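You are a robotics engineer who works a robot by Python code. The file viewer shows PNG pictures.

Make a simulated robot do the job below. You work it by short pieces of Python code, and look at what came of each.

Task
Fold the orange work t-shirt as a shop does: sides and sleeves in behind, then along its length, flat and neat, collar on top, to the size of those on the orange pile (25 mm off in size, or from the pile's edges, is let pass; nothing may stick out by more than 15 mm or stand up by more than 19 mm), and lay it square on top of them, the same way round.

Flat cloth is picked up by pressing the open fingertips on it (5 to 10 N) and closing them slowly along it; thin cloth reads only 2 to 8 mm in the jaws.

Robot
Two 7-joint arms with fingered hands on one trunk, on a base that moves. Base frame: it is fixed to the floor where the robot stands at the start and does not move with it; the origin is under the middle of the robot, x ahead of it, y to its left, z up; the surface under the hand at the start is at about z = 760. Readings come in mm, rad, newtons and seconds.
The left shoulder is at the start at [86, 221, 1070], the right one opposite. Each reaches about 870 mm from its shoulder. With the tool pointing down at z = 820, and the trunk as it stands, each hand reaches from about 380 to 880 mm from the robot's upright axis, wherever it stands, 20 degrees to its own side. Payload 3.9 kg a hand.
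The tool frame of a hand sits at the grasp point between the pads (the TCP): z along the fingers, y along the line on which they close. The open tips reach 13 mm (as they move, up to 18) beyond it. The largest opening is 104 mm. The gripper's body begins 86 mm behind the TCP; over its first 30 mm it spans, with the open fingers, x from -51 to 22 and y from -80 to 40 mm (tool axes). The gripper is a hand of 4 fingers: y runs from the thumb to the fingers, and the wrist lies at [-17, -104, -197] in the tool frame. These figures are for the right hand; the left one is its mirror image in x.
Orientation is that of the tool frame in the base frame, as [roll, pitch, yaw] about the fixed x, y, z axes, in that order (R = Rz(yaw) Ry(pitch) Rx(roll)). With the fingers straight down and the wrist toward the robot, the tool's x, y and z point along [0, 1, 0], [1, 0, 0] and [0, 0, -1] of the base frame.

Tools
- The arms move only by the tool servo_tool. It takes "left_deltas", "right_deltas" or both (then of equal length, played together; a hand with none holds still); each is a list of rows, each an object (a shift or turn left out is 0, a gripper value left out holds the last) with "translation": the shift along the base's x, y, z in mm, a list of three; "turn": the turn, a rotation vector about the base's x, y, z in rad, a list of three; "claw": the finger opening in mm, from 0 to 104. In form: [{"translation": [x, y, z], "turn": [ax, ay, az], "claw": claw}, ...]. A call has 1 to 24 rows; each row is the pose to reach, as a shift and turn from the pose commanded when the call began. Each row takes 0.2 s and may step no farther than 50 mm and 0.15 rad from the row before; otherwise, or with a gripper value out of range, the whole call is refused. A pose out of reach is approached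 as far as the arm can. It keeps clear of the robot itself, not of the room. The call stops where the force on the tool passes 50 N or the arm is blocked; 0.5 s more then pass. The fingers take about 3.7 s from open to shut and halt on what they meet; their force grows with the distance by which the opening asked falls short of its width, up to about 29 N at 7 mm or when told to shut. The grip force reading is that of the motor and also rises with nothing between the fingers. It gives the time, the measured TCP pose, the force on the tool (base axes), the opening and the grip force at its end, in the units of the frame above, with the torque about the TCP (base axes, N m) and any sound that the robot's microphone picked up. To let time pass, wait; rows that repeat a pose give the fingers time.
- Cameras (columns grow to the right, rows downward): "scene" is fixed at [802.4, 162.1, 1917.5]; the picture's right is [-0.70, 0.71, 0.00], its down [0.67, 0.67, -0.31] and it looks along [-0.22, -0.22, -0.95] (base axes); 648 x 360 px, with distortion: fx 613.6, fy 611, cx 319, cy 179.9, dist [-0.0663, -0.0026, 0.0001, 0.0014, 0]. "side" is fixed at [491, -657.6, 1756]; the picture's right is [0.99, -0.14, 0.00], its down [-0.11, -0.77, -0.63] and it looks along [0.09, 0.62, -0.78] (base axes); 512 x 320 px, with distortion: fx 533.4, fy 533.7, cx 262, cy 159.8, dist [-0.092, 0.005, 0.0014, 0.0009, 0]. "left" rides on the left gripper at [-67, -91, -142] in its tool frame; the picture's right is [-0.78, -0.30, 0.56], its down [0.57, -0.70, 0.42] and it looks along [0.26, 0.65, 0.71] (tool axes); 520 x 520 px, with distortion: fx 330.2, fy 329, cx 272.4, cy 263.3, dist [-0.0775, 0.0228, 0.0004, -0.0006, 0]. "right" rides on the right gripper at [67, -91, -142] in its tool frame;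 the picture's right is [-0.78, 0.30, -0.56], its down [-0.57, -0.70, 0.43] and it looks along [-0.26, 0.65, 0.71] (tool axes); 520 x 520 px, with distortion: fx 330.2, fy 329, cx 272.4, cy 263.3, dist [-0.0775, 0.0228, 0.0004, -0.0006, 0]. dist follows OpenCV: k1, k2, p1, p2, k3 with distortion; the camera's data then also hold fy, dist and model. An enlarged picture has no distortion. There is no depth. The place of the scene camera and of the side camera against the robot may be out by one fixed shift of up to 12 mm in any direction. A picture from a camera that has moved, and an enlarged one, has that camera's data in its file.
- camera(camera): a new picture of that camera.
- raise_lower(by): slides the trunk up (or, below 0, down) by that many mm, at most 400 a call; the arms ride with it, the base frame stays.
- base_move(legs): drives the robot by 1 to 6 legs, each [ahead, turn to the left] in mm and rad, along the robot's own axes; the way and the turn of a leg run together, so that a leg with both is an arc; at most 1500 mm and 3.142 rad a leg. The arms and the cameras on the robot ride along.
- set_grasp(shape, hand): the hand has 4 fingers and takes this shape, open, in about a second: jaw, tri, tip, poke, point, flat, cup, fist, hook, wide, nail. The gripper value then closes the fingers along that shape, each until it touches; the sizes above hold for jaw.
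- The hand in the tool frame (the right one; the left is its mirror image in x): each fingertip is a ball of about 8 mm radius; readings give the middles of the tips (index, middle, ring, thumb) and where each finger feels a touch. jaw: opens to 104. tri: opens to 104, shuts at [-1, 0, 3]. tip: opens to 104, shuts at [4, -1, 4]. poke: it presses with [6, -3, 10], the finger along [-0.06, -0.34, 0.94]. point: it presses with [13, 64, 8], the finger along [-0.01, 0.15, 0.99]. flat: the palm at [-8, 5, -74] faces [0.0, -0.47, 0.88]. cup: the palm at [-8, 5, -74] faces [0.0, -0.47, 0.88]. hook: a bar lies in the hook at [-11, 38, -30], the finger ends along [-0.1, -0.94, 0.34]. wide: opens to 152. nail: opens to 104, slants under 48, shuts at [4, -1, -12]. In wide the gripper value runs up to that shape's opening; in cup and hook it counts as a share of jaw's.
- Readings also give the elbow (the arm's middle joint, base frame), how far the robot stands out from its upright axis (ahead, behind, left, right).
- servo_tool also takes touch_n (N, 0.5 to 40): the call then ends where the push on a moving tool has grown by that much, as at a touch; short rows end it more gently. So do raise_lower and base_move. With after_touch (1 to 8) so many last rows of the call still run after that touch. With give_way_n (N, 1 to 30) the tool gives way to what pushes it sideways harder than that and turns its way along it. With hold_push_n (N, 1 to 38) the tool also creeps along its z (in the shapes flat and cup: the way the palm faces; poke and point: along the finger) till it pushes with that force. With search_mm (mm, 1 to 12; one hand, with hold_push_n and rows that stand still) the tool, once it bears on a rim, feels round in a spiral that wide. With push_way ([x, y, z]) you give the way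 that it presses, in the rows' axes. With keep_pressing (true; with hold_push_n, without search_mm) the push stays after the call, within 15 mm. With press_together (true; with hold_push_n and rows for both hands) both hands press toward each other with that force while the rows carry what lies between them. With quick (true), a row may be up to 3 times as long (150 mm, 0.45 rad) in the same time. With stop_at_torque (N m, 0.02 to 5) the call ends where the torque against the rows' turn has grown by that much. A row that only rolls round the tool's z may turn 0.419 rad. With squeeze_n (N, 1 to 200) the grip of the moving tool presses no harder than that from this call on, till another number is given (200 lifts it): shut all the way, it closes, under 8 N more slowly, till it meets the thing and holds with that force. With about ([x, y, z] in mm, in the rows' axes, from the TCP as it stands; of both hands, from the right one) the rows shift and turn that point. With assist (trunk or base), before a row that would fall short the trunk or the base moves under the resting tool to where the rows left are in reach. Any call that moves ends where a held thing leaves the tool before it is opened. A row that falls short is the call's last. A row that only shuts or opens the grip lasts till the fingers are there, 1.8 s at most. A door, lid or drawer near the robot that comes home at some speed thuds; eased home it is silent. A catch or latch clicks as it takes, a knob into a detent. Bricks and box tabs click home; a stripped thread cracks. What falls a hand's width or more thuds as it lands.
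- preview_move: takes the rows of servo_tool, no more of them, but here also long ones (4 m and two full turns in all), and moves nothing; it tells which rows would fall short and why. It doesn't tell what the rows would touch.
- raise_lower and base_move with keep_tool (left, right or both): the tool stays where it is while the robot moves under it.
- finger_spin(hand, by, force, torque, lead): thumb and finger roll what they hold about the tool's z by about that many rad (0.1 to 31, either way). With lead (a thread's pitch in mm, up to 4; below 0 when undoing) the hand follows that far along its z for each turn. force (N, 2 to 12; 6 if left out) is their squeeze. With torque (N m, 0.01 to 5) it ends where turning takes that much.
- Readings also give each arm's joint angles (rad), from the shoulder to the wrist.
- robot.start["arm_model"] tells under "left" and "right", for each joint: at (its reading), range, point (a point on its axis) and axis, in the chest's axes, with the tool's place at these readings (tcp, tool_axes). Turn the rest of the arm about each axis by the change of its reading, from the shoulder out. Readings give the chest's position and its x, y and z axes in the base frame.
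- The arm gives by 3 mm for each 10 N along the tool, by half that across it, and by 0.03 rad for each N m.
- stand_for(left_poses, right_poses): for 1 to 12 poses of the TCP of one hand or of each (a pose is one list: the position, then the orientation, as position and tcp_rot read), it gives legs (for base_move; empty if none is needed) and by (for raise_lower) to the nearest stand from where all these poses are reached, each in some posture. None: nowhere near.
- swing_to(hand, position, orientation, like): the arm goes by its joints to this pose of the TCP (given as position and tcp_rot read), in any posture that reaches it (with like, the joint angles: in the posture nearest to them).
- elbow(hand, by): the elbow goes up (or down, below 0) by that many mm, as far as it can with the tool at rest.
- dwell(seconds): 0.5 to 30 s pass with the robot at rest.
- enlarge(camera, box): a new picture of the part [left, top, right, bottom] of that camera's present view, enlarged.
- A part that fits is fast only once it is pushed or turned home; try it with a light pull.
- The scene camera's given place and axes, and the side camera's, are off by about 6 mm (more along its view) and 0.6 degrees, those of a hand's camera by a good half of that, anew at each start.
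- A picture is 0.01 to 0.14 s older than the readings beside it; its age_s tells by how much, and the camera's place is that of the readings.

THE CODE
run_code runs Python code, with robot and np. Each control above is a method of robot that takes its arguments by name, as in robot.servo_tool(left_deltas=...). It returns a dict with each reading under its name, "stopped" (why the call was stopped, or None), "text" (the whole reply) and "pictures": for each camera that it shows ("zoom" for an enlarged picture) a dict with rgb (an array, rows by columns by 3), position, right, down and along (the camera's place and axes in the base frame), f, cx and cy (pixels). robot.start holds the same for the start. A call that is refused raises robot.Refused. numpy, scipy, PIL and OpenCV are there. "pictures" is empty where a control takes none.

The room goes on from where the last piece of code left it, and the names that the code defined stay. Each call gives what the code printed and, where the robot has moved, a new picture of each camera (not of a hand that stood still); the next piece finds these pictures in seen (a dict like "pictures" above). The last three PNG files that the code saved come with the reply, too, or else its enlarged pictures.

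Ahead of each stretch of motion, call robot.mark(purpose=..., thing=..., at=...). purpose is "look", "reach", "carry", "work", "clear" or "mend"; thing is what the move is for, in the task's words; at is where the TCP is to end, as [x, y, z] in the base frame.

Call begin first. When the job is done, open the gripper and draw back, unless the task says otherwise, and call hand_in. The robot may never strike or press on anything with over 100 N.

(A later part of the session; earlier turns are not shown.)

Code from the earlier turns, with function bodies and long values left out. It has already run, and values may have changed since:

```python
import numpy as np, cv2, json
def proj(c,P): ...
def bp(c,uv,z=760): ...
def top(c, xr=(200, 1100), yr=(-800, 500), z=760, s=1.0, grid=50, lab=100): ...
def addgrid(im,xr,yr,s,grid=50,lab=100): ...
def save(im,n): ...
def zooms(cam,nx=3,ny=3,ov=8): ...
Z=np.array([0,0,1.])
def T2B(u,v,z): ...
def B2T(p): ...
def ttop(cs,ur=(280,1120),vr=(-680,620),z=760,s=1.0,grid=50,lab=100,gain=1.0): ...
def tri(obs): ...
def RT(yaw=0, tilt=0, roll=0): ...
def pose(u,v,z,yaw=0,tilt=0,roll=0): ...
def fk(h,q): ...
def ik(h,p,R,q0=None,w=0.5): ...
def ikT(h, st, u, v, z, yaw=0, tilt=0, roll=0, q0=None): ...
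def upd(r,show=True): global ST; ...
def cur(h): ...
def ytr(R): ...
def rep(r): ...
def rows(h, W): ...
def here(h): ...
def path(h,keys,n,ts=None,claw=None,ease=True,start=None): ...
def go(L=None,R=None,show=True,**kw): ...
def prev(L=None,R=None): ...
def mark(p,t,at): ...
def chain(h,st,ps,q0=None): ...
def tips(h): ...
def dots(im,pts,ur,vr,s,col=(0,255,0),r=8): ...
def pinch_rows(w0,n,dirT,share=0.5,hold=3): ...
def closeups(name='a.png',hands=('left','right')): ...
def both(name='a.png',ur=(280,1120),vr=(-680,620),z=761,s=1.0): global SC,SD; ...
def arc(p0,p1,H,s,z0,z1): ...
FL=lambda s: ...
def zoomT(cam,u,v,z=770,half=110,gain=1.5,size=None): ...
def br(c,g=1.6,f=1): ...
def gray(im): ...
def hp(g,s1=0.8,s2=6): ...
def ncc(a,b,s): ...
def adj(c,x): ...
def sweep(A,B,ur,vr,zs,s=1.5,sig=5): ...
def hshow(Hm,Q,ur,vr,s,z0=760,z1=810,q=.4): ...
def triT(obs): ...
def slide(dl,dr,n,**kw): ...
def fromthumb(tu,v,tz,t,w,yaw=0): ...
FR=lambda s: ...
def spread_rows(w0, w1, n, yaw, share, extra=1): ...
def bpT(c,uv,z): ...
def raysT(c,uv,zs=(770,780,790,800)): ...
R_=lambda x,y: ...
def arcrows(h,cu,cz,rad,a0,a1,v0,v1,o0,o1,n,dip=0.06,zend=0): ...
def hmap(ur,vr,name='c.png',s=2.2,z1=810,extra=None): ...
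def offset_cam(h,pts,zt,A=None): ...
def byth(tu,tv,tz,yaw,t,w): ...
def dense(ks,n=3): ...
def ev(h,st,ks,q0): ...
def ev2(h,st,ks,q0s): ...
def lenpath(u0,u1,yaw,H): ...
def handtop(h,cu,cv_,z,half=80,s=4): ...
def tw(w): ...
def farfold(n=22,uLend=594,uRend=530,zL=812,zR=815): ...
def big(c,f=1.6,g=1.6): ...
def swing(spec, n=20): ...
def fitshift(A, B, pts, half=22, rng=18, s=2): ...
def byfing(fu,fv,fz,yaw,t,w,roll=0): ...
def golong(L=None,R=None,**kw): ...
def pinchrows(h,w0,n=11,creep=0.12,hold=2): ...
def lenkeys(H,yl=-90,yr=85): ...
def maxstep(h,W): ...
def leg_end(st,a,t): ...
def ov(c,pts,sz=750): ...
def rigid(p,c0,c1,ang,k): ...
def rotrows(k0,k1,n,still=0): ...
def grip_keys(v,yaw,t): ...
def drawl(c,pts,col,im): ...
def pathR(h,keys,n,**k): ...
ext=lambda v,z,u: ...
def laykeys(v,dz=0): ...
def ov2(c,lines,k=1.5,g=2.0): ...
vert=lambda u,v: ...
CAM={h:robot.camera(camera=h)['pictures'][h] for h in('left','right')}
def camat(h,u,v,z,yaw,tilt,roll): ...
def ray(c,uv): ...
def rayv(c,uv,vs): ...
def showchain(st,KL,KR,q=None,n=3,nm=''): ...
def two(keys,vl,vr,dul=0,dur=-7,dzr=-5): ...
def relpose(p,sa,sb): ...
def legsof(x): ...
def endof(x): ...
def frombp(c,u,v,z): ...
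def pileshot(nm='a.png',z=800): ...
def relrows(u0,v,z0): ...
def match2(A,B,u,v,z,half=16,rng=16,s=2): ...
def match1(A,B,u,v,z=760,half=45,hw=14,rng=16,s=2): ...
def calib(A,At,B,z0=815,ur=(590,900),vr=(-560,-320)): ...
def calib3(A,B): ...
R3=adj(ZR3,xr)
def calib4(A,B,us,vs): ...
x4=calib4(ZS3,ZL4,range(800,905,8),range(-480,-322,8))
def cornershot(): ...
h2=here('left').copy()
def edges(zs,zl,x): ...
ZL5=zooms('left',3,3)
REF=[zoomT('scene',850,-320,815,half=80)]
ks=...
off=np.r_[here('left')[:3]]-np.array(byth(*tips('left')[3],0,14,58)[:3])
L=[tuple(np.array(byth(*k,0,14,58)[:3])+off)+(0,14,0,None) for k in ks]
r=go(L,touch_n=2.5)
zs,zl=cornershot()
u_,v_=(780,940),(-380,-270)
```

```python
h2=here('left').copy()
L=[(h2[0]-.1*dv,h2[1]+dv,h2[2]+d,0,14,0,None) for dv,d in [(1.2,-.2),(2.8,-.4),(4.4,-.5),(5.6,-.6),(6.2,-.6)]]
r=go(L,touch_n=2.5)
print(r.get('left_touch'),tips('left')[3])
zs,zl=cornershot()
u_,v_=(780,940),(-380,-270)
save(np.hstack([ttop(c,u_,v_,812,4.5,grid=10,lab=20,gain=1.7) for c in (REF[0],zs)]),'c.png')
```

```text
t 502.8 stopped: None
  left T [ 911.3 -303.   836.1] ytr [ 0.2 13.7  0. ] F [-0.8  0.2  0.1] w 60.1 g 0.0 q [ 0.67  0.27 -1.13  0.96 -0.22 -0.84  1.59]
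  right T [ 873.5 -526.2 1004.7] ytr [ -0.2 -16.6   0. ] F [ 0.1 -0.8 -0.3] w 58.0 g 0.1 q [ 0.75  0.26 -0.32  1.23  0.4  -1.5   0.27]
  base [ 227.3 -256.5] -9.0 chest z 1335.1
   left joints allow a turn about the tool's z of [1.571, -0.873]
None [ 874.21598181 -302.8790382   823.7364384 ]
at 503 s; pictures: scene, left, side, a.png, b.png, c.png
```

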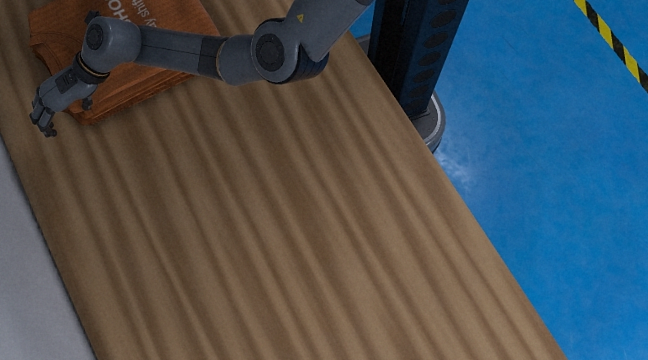

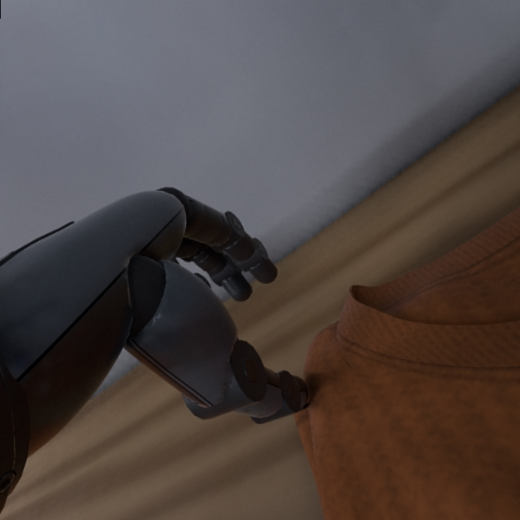

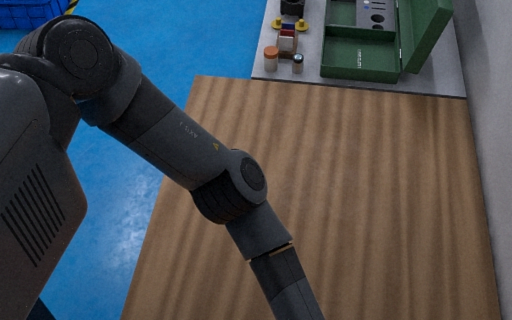

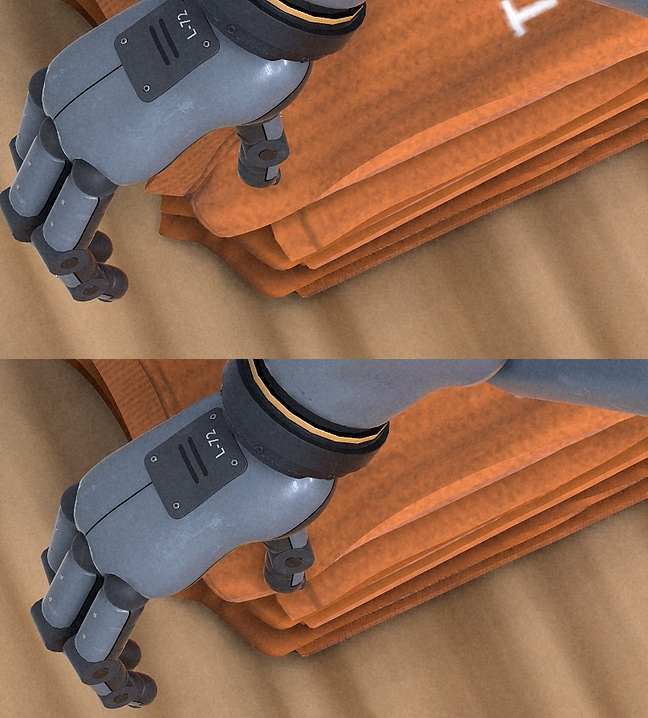

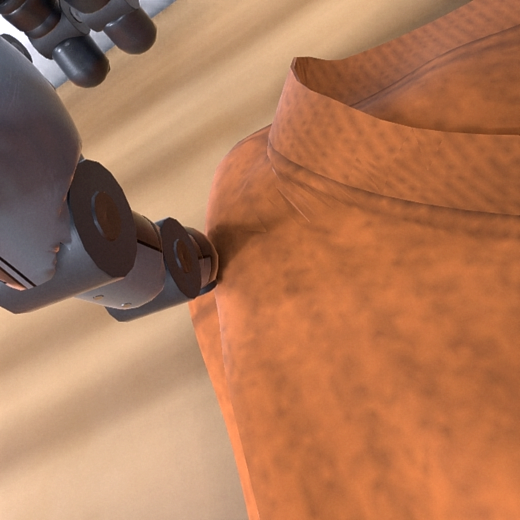

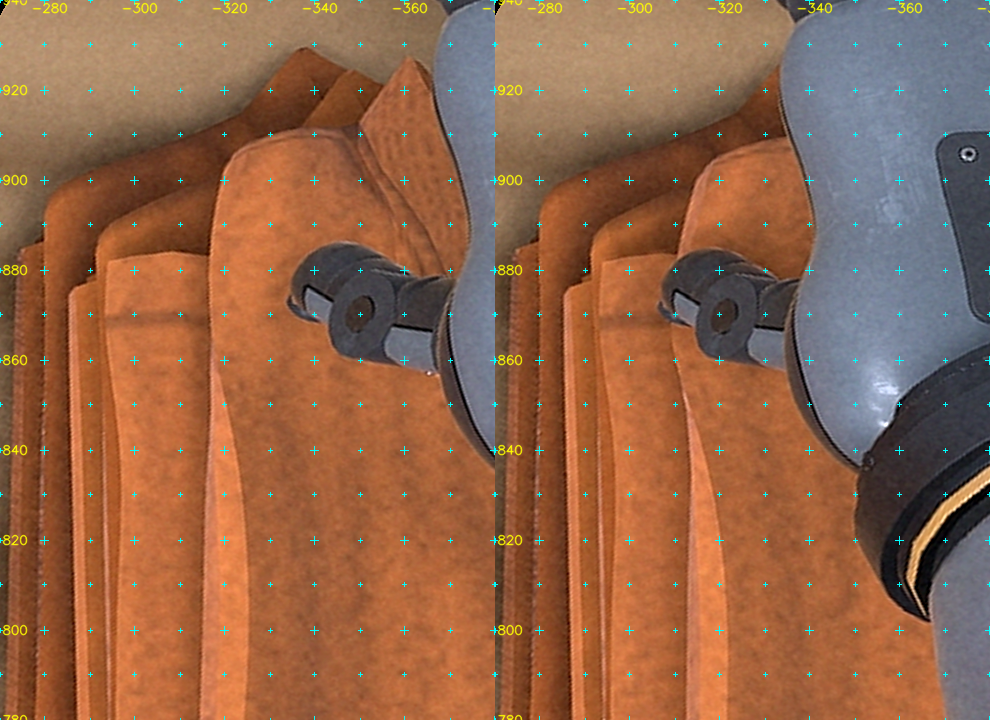

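```python
h2=here('left').copy()
L=[(h2[0],h2[1],h2[2]+d,0,14,0,None) for d in (1.5,4,8,14,21,27,31)]
r=go(L)
print(tips('left')[3])
ZL5=zooms('left',3,3);zs=zoomT('scene',850,-315,812,half=70)
edges(zs,ZL5,x4)
u_,v_=(780,940),(-380,-270)
save(np.hstack([ttop(c,u_,v_,812,4.5,grid=10,lab=20,gain=1.7) for c in (REF[0],zs)]),'c.png')
```

```text
t 504.6 stopped: None
  left T [ 911.  -303.3  867. ] ytr [-0.4 14.4  0.2] F [-0.9  0.1 -0.1] w 60.1 g 0.0 q [ 0.67  0.34 -1.12  1.1  -0.18 -0.92  1.54]
  right T [ 873.6 -526.1 1004.6] ytr [ -0.2 -16.6   0. ] F [ 0.1 -0.8 -0.3] w 58.0 g 0.0 q [ 0.75  0.26 -0.32  1.23  0.4  -1.5   0.27]
  base [ 227.3 -256.5] -9.0 chest z 1335.6
   left joints allow a turn about the tool's z of [1.745, -1.047]
[ 874.03640588 -302.80581056  854.19247803]
at 505 s; pictures: scene, left, side, a.png, c.png
```

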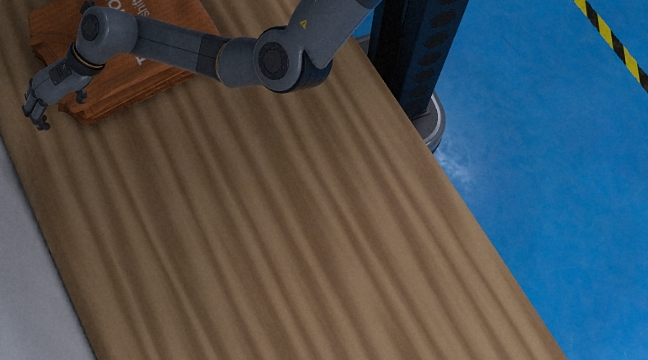

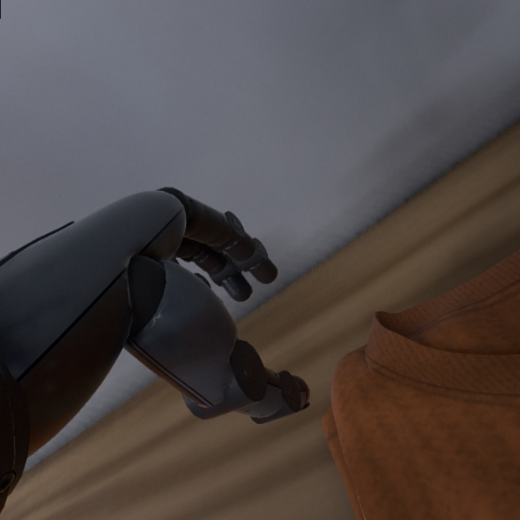

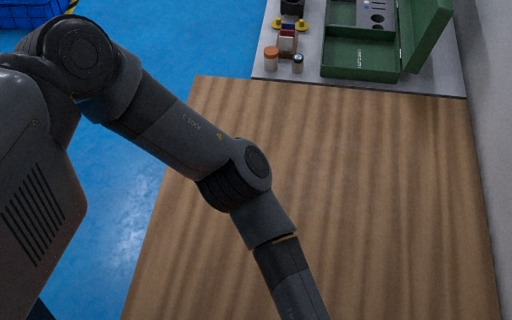

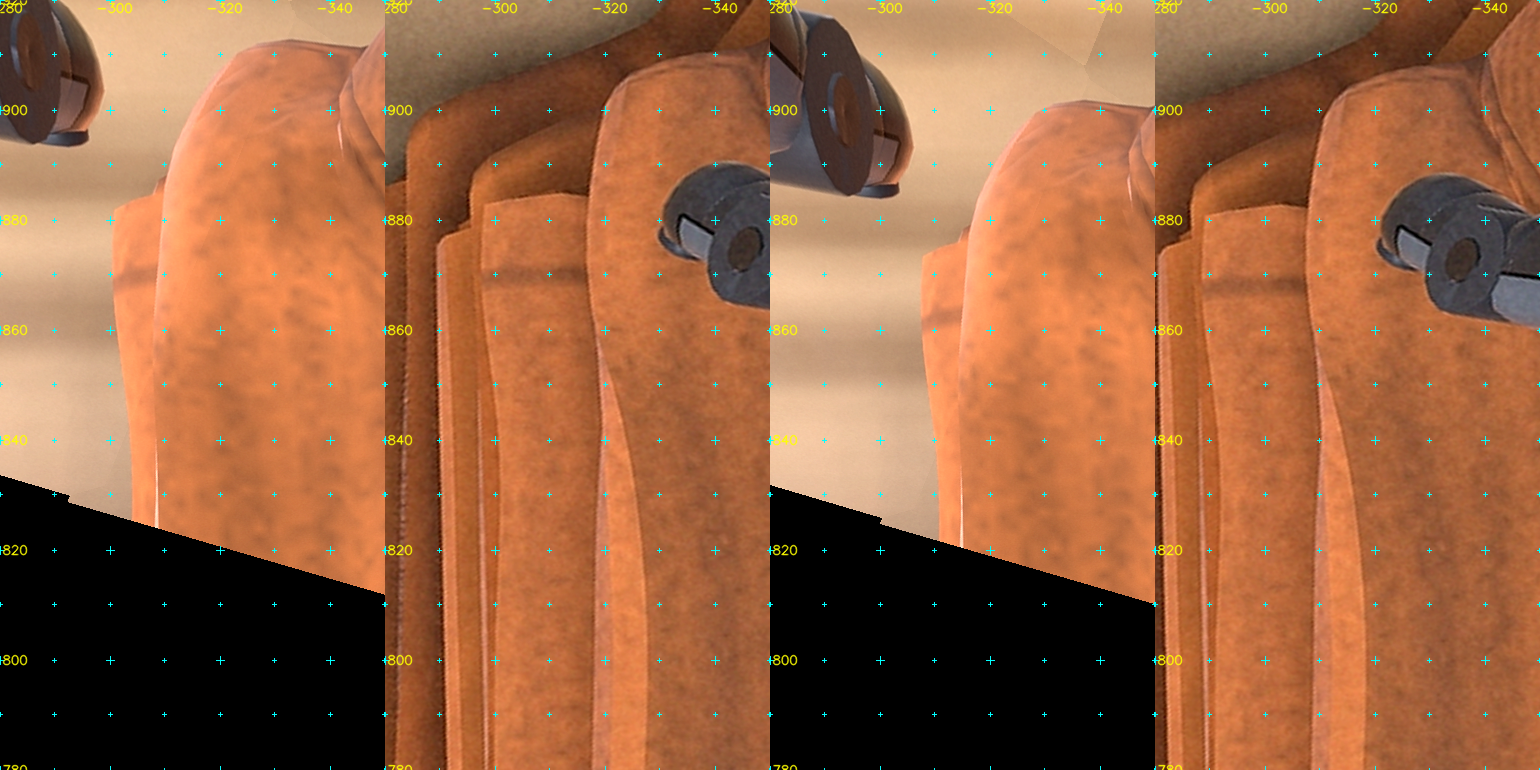

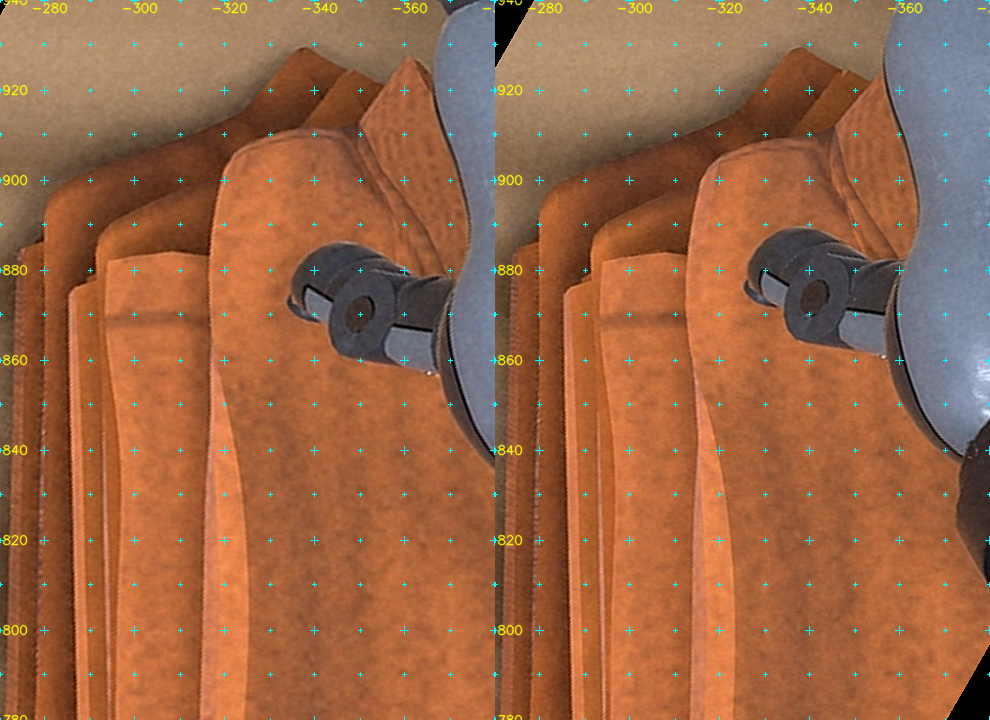

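```python
CAM['left']=robot.camera(camera='left')['pictures']['left']
tgt=(872,-228,985,0,-4,0)
c=camat('left',*tgt);print(B2T(c['position']),[np.round(proj(c,T2B(u,-295,810))) for u in (760,820,880,910)])
L=path('left',[(905,-290,905,0,9,0),tgt],12,ts=[.35,1])
print(maxstep('left',L));r=prev(L)
if 'every row is in reach' in r['text']:
    mark('clear','draw back from the folded orange t-shirt',tgt)
    r=go(L)
    ZL6=zooms('left',3,3)
    ZS6=[robot.enlarge(camera='scene',box=[x,y,x+108,y+60])['pictures']['zoom'] for x in (15,80,145) for y in (0,35,70,105)]
    u_,v_=(740,940),(-380,-250)
    Z=adj(ZL6,x4)
    save(np.hstack([ttop(c,u_,v_,z,4.5,grid=10,lab=20,gain=g) for c,z,g in((Z,809,1.9),(ZS6,809,1.7))]),'a.png')
    print(B2T(Z[0]['position']))
```

```text
[ 791.38951317 -294.8739062  1133.36340547] [array([524., 461.]), array([471., 384.]), array([428., 324.]), array([410., 299.])]
(np.float64(16.555272458938802), 0.03517086546845086)
every row is in reach
left fingertips at the last pose, as now bent (base frame): [[813.0, -469.0, 979.0], [820.0, -449.0, 978.0], [826.0, -428.0, 982.0], [743.0, -439.0, 985.0]]
t 507.3 stopped: None
  left T [ 871.2 -227.7  984.8] ytr [-0.2 -3.9 -0. ] F [-0.5 -0.2 -0.1] w 60.1 g 0.1 q [ 0.66  0.64 -0.86  1.68  0.4  -1.34  1.12]
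  right T [ 873.3 -525.9 1004.8] ytr [ -0.2 -16.6   0. ] F [ 0.1 -0.8 -0.2] w 58.0 g 0.1 q [ 0.75  0.26 -0.32  1.23  0.4  -1.5   0.27]
  base [ 227.3 -256.5] -9.0 chest z 1336.0
   left joints allow a turn about the tool's z of [2.094, -1.92]
Traceback (most recent call last):
  File "code259", line 13, in <module>
    save(np.hstack([ttop(c,u_,v_,z,4.5,grid=10,lab=20,gain=g) for c,z,g in((Z,809,1.9),(ZS6,809,1.7))]),'a.png')
                    ~~~~^^^^^^^^^^^^^^^^^^^^^^^^^^^^^^^^^^^^^
  File "code4", line 19, in ttop
    P=T2B(A,B,np.full_like(A,z))
  File "code4", line 12, in T2B
    def T2B(u,v,z): return np.asarray(u)[...,None]*U+np.asarray(v)[...,None]*V+np.asarray(z)[...,None]*Z
                                                                               ~~~~~~~~~~~~~~~~~~~~~~~^~
TypeError: unsupported operand type(s) for *: 'float' and 'dict'
at 507 s; pictures: scene, left, side, 2645_zoom.png, 2646_zoom.png, 2647_zoom.png
```

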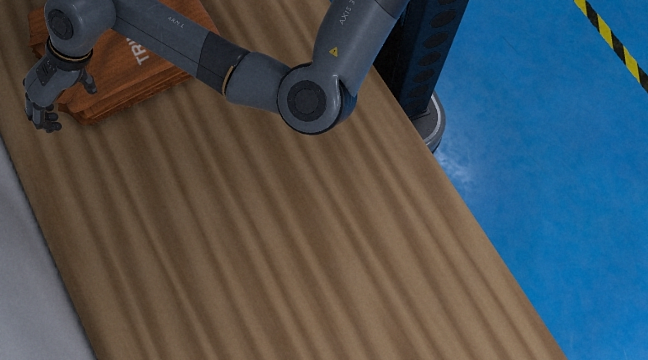

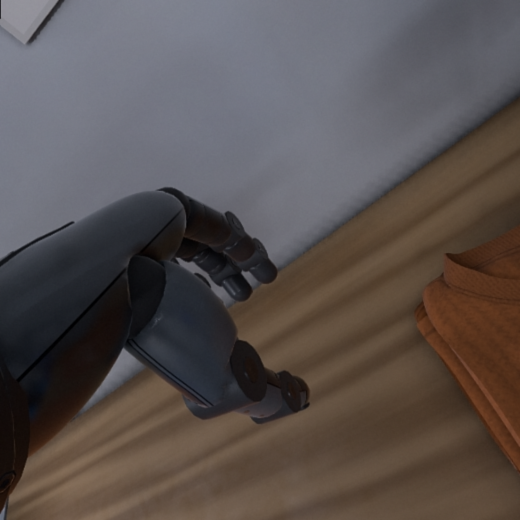

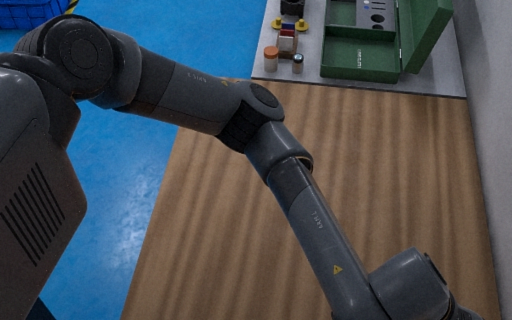

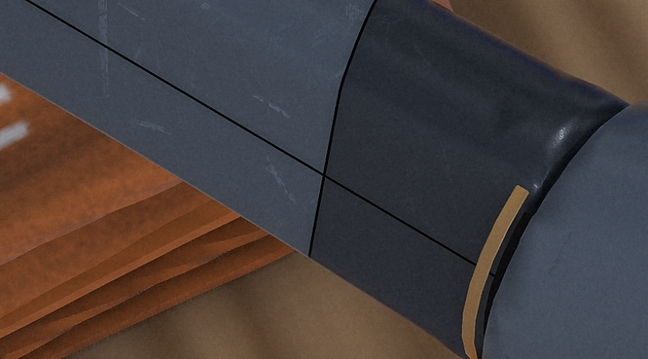

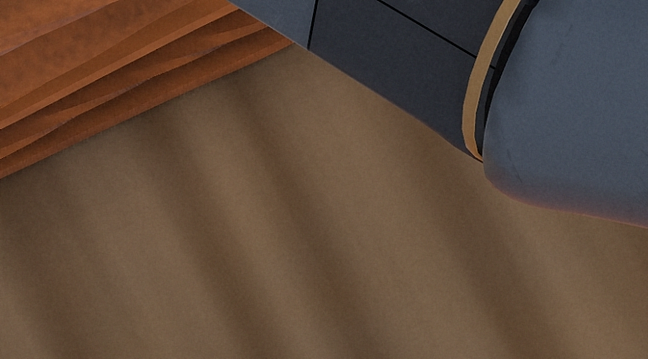

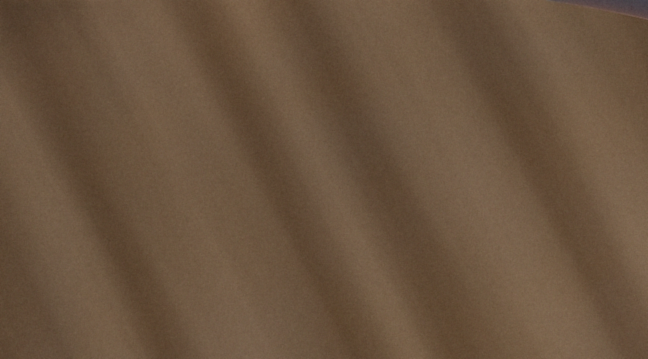

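```python
ZZ=Z;Z=np.array([0,0,1.])
u_,v_=(740,940),(-380,-250)
zl=adj(robot.enlarge(camera='left',box=[380,250,520,390])['pictures']['zoom'],x4)
save(np.hstack([ttop(c,u_,v_,z,4.5,grid=10,lab=20,gain=g) for c,z,g in((ZZ,809,1.9),([zl],809,1.9))]),'a.png')
print(B2T(ZZ[0]['position']))
save(ttop([zl],(840,915),(-345,-285),809,12,grid=5,lab=10,gain=2.0),'b.png')
```

```text
[ 784.13426969 -308.90236598 1134.70457344]
at 507 s; pictures: a.png, b.png
```

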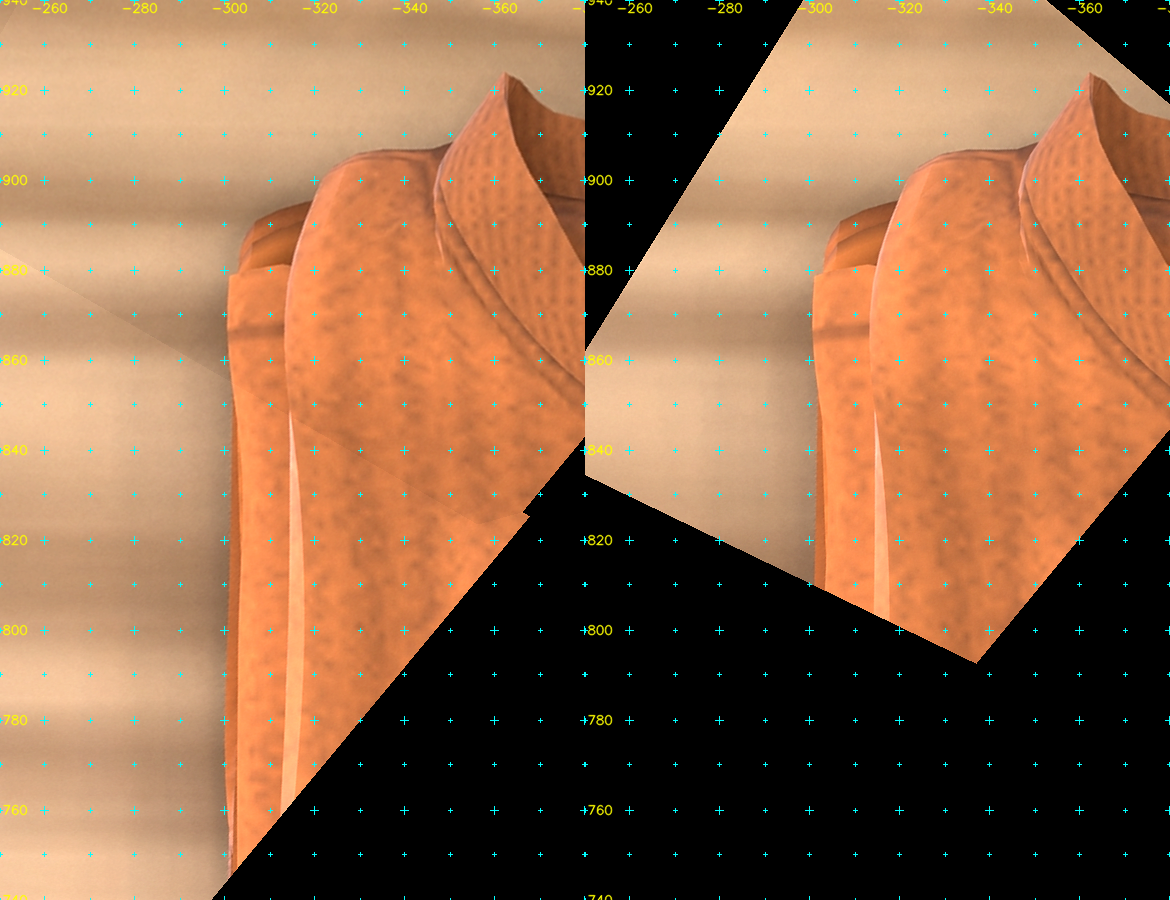

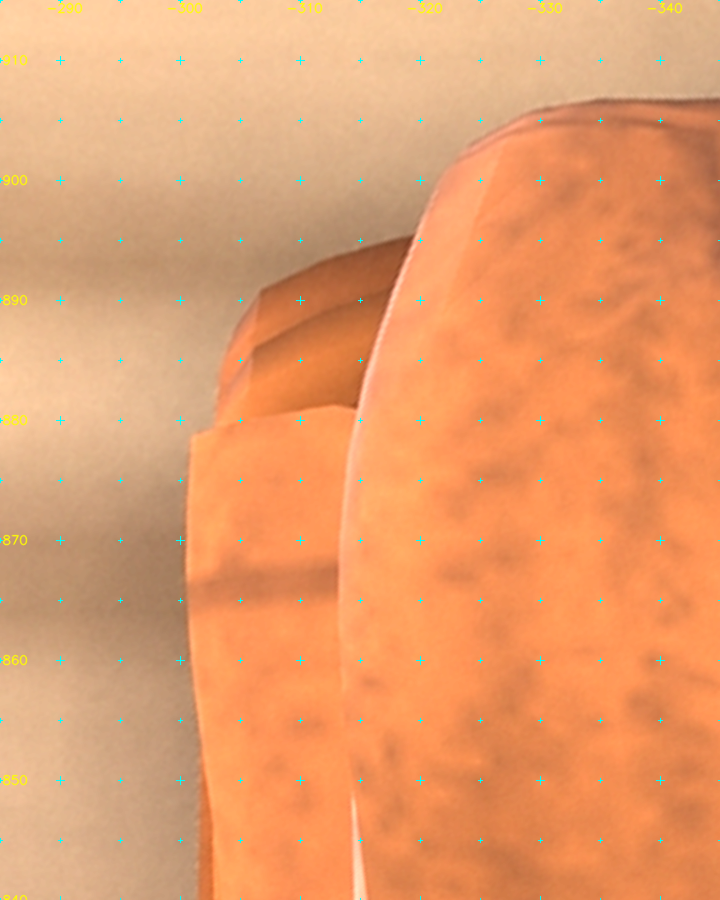

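```python
ZR7=zooms('right',3,3)
mark('clear','draw back from the orange pile',(536,-175,985))
r=upd(robot.base_move(legs=[[-340,0.0]]))
ZL8=zooms('left',4,4);ZR8=zooms('right',4,4)
ZS8=[robot.enlarge(camera='scene',box=[x,y,x+108,y+60])['pictures']['zoom'] for x in (15,80,145) for y in (0,35,70,105)]
ZSall8=zooms('scene',4,4)
xr8=calib(ZS8,ZSall8,ZR8,z0=812);R8=adj(ZR8,xr8)
ur=(540,950);vr=(-610,-280);s=2.2
Hm,Q=sweep(ZS8,R8,ur,vr,np.arange(795,850,1.),s=s,sig=3.6*s)
print(np.percentile(Hm[Q>.6],[5,25,50,75,95,99]))
x7=calib4(ZS8,ZR7,range(730,900,10),range(-540,-360,10));R7=adj(ZR7,x7)
H2,Q2=sweep(R7,R8,ur,vr,np.arange(795,850,1.),s=s,sig=3.6*s)
save(np.hstack([hshow(Hm,Q,ur,vr,s,z0=790,z1=840),hshow(H2,Q2,ur,vr,s,z0=790,z1=840)]),'a.png')
save(np.hstack([ttop(R7,ur,vr,822,s,grid=20,gain=1.8),ttop(R8,ur,vr,820,s,grid=20,gain=1.7)]),'b.png')
zz=robot.enlarge(camera='scene',box=[20,0,270,140])['pictures']['zoom'];save(np.clip(zz['rgb']*1.6,0,255).astype(np.uint8),'c.png')
```

```text
t 509.7 stopped: None
  left T [ 535.  -177.4  983.8] ytr [-0.4 -4.3  0.1] F [-0.1 -0.4 -0.2] w 60.1 g 0.1 q [ 0.66  0.64 -0.86  1.68  0.4  -1.35  1.12]
  right T [ 534.8 -475.8 1002.7] ytr [ -0.6 -16.8   0. ] F [-0.1 -0.9 -0.6] w 58.0 g 0.1 q [ 0.75  0.26 -0.32  1.23  0.4  -1.5   0.27]
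  base [-111.6 -202.3] -9.2 chest z 1335.9
n 19 56 x [ -2.1 -10.8  11.2] [-0.02 -0.4   0.01] med res 0.13743180345472208 0.3056220164559136
[807. 819. 822. 826. 830. 833.]
167 [-3.5  12.75] [  2.6 -11.7  13.1] [-0.17 -0.15  0.05] 0.2063168094304615
at 510 s; pictures: scene, right, left, side, a.png, b.png, c.png
```

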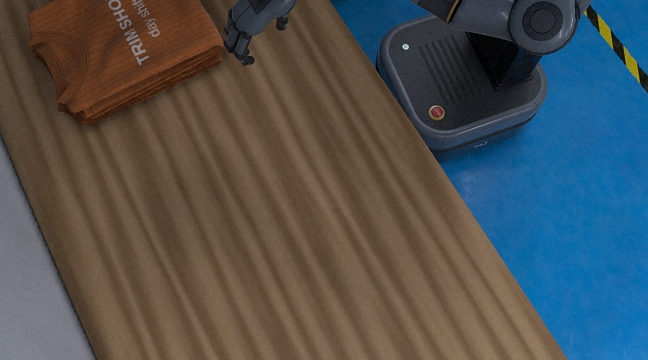

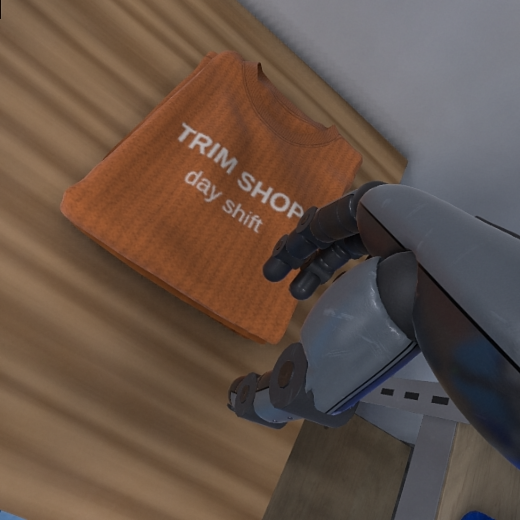

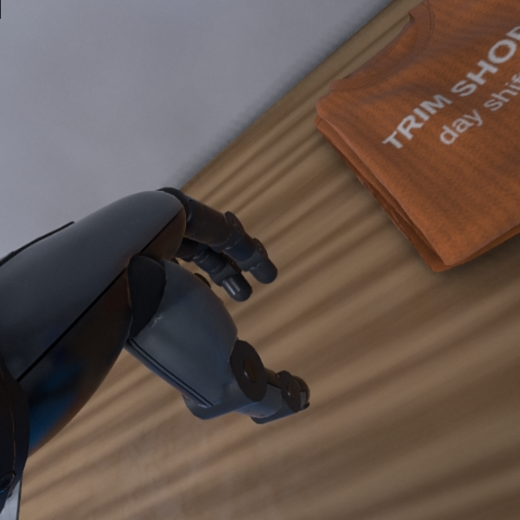

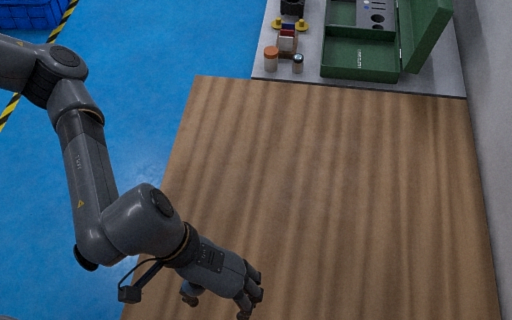

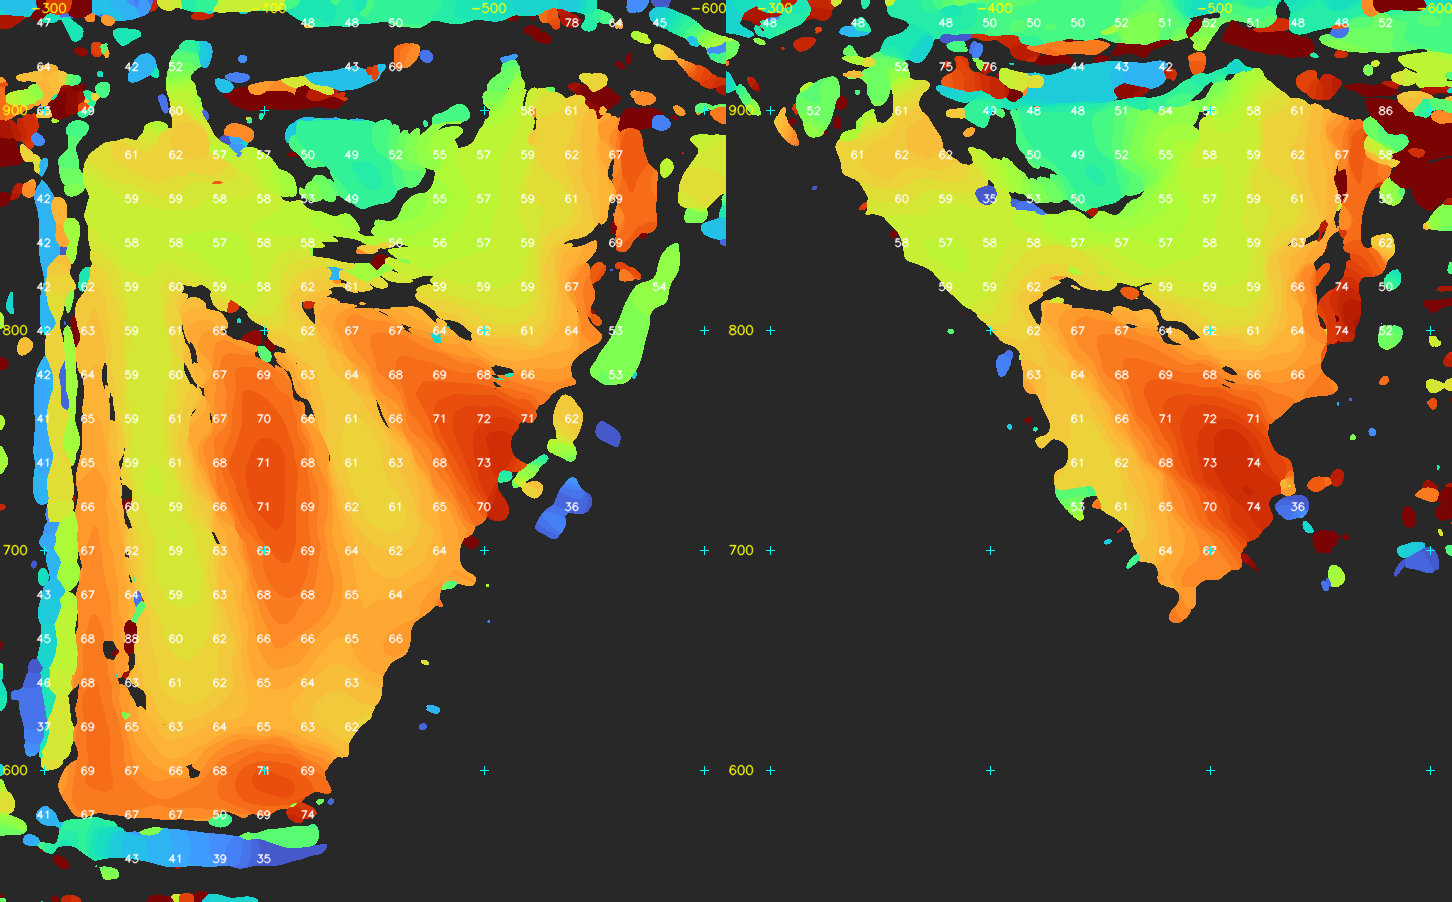

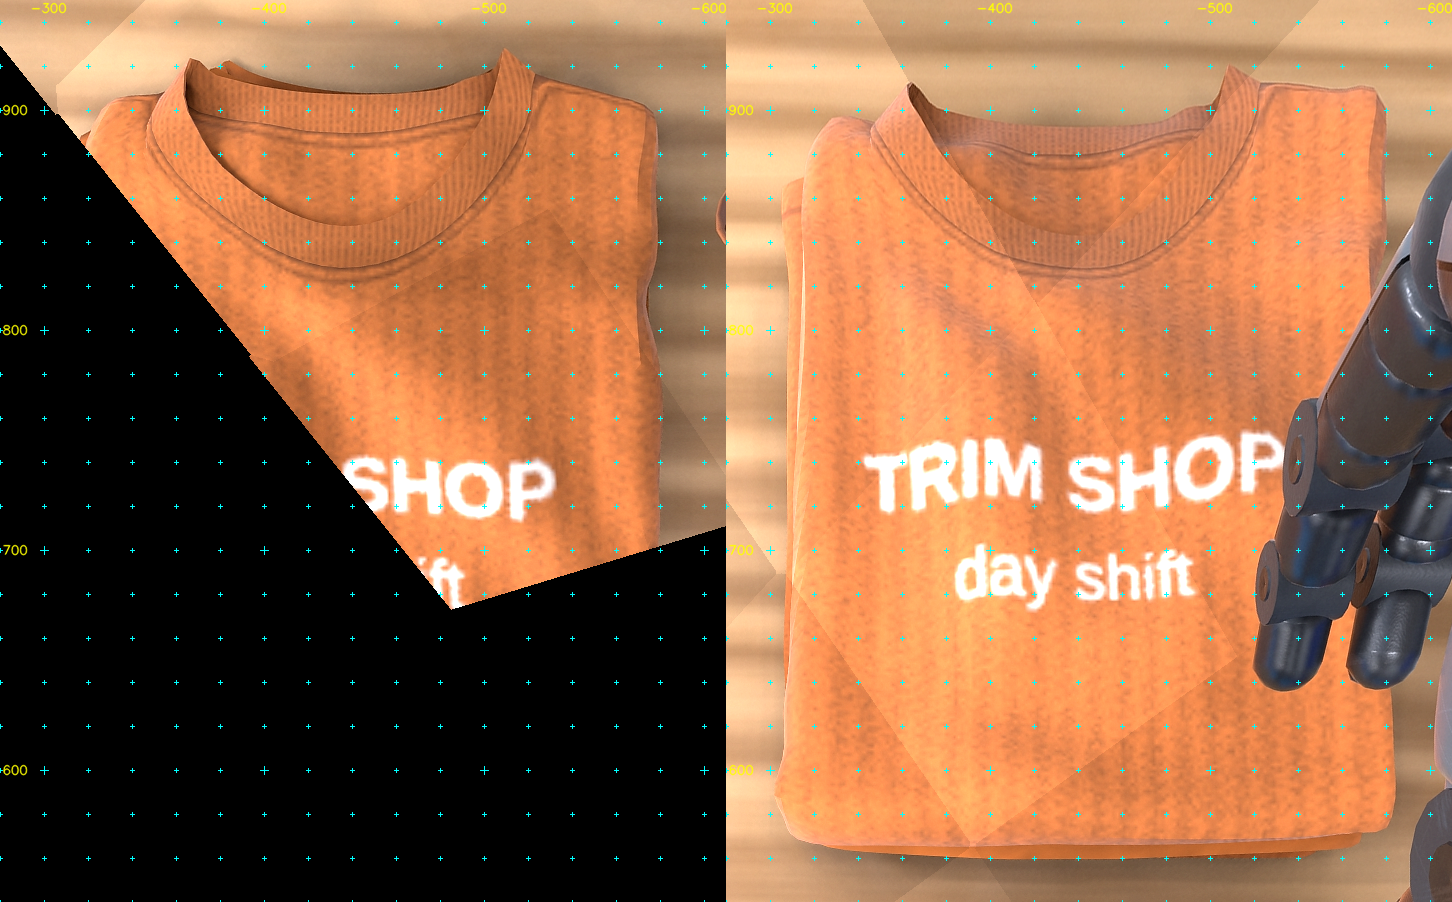

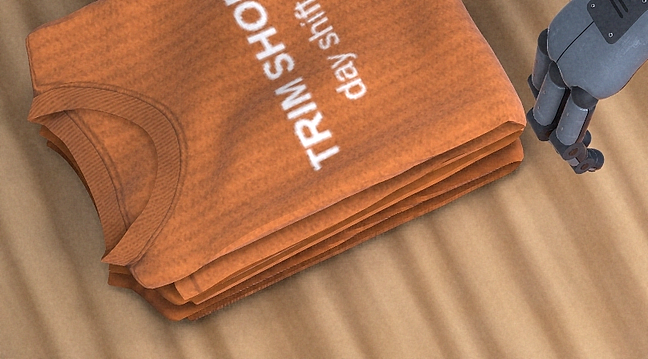

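```python
def sub(A_,B_,u,v,z,half=13,rng=4,s=4):
    a0=ttop(A_,(u-half,u+half),(v-half,v+half),z,s,grid=0);b0=ttop(B_,(u-half-rng,u+half+rng),(v-half-rng,v+half+rng),z,s,grid=0)
    a=np.clip(hp(gray(a0),2,10),-.06,.06).astype(np.float32);b=np.clip(hp(gray(b0),2,10),-.06,.06).astype(np.float32)
    m=cv2.matchTemplate(b,a,cv2.TM_CCOEFF_NORMED);i,j=np.unravel_index(m.argmax(),m.shape)
    if not(0<i<m.shape[0]-1): return 0,np.nan
    d=.5*(m[i-1,j]-m[i+1,j])/(m[i-1,j]-2*m[i,j]+m[i+1,j])
    return m.max(),rng-(i+d)/s
pa=B2T(R3[0]['position']);pb=B2T(R8[0]['position']);print(pa,pb)
for u in (640,620,600,588):
    row=[]
    for v in (-330,-360,-400,-440,-470,-500,-530,-560):
        q,du=sub(R3,R8,u,v,824)
        # height where the two rays meet (in u)
        ka=(pa[0]-u)/(pa[2]-824);kb=(pb[0]-u-du)/(pb[2]-824)
        row.append('%5.0f(%.1f)'%(64+du/(ka-kb),q))
    print(u,' '.join(row))
save(np.clip(robot.enlarge(camera='right',box=[40,130,330,380])['pictures']['zoom']['rgb']*1.8,0,255).astype(np.uint8),'a.png')
```

```text
[ 509.84560362 -422.32802522 1175.35972873] [ 486.54871026 -418.83628065 1175.51908563]
640    57(0.8)    53(0.9)    58(1.0)    60(1.0)    64(0.8)    72(0.8)    37(0.2)    83(0.3)
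620    58(0.9)    53(0.8)    59(0.9)    58(0.8)    59(0.8)    66(1.0)    71(0.8)    80(0.8)
600    59(1.0)    56(0.8)    62(0.9)    59(0.8)    57(0.9)    62(1.0)    67(0.9)    71(1.0)
588    58(1.0)    57(0.9)    62(0.8)    59(0.9)    58(1.0)    61(1.0)    65(0.9)    70(0.9)
at 510 s; pictures: a.png
```

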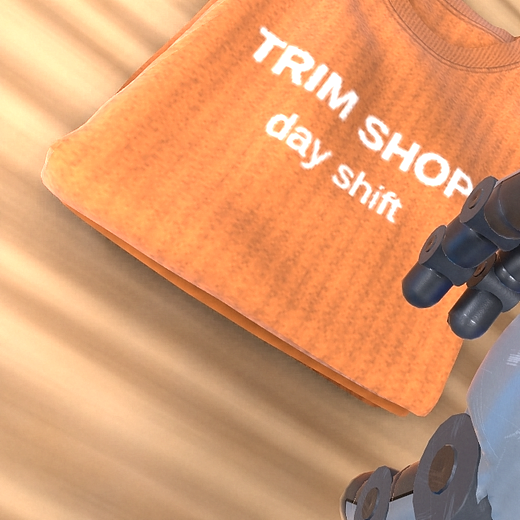

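```python
def sub2(A_,B_,u,v,z,half=9,rng=3,s=5):
    a0=ttop(A_,(u-half,u+half),(v-half,v+half),z,s,grid=0);b0=ttop(B_,(u-half-rng,u+half+rng),(v-half-rng,v+half+rng),z,s,grid=0)
    a=np.clip(hp(gray(a0),2.5,12),-.06,.06).astype(np.float32);b=np.clip(hp(gray(b0),2.5,12),-.06,.06).astype(np.float32)
    m=cv2.matchTemplate(b,a,cv2.TM_CCOEFF_NORMED);i,j=np.unravel_index(m.argmax(),m.shape)
    if not(0<i<m.shape[0]-1): return 0,np.nan
    d=.5*(m[i-1,j]-m[i+1,j])/(m[i-1,j]-2*m[i,j]+m[i+1,j])
    return m.max(),rng-(i+d)/s
def hh(u,v,z):
    q,du=sub2(R3,R8,u,v,z);ka=(pa[0]-u)/(pa[2]-z);kb=(pb[0]-u-du)/(pb[2]-z);return q,z+du/(ka-kb)
D=[]
for u in range(590,700,12):
    for v in range(-490,-325,12):
        i,j=int((ur[1]-u)*s),int((vr[1]-v)*s)
        if Q[i,j]<.6: continue
        q,z=hh(u,v,Hm[i,j])
        if q>.8: D.append((u,v,z-Hm[i,j]))
D=np.array(D);M=np.c_[np.ones(len(D)),D[:,0]-620,D[:,1]+440];cf=np.linalg.lstsq(M,D[:,2],rcond=None)[0];print(len(D),cf,np.std(D[:,2]-M@cf))
vs=(-440,-460,-480,-500,-515,-530,-545,-558,-568);print('   ',vs)
for u in (680,660,640,622,610,598,586):
    row=[]
    for v in vs:
        q,z=hh(u,v,828);row.append('%4.0f'%(z-760-cf@[1,u-620,v+440]) if q>.8 else '   -')
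    print(u,' '.join(row))
```

```text
80 [-1.8899383   0.0847207  -0.10630737] 2.842516213583063
    (-440, -460, -480, -500, -515, -530, -545, -558, -568)
680   70   67   64    -    -    -    -    -    -
660   64   61   63    -    -    -    -    -    -
640   59   60   64    -    -    -    -    -    -
622   60    -    -   63   64    -   69   71    -
610    -   59   57   62   62   64   65   66   66
598    -   59   57   59   59   60   61   62   63
586   64   60   59   58   59   59   62   62   62
at 510 s; pictures: none, as the robot has not moved
```

Request:
hand_in()

```text
Handed in.
```

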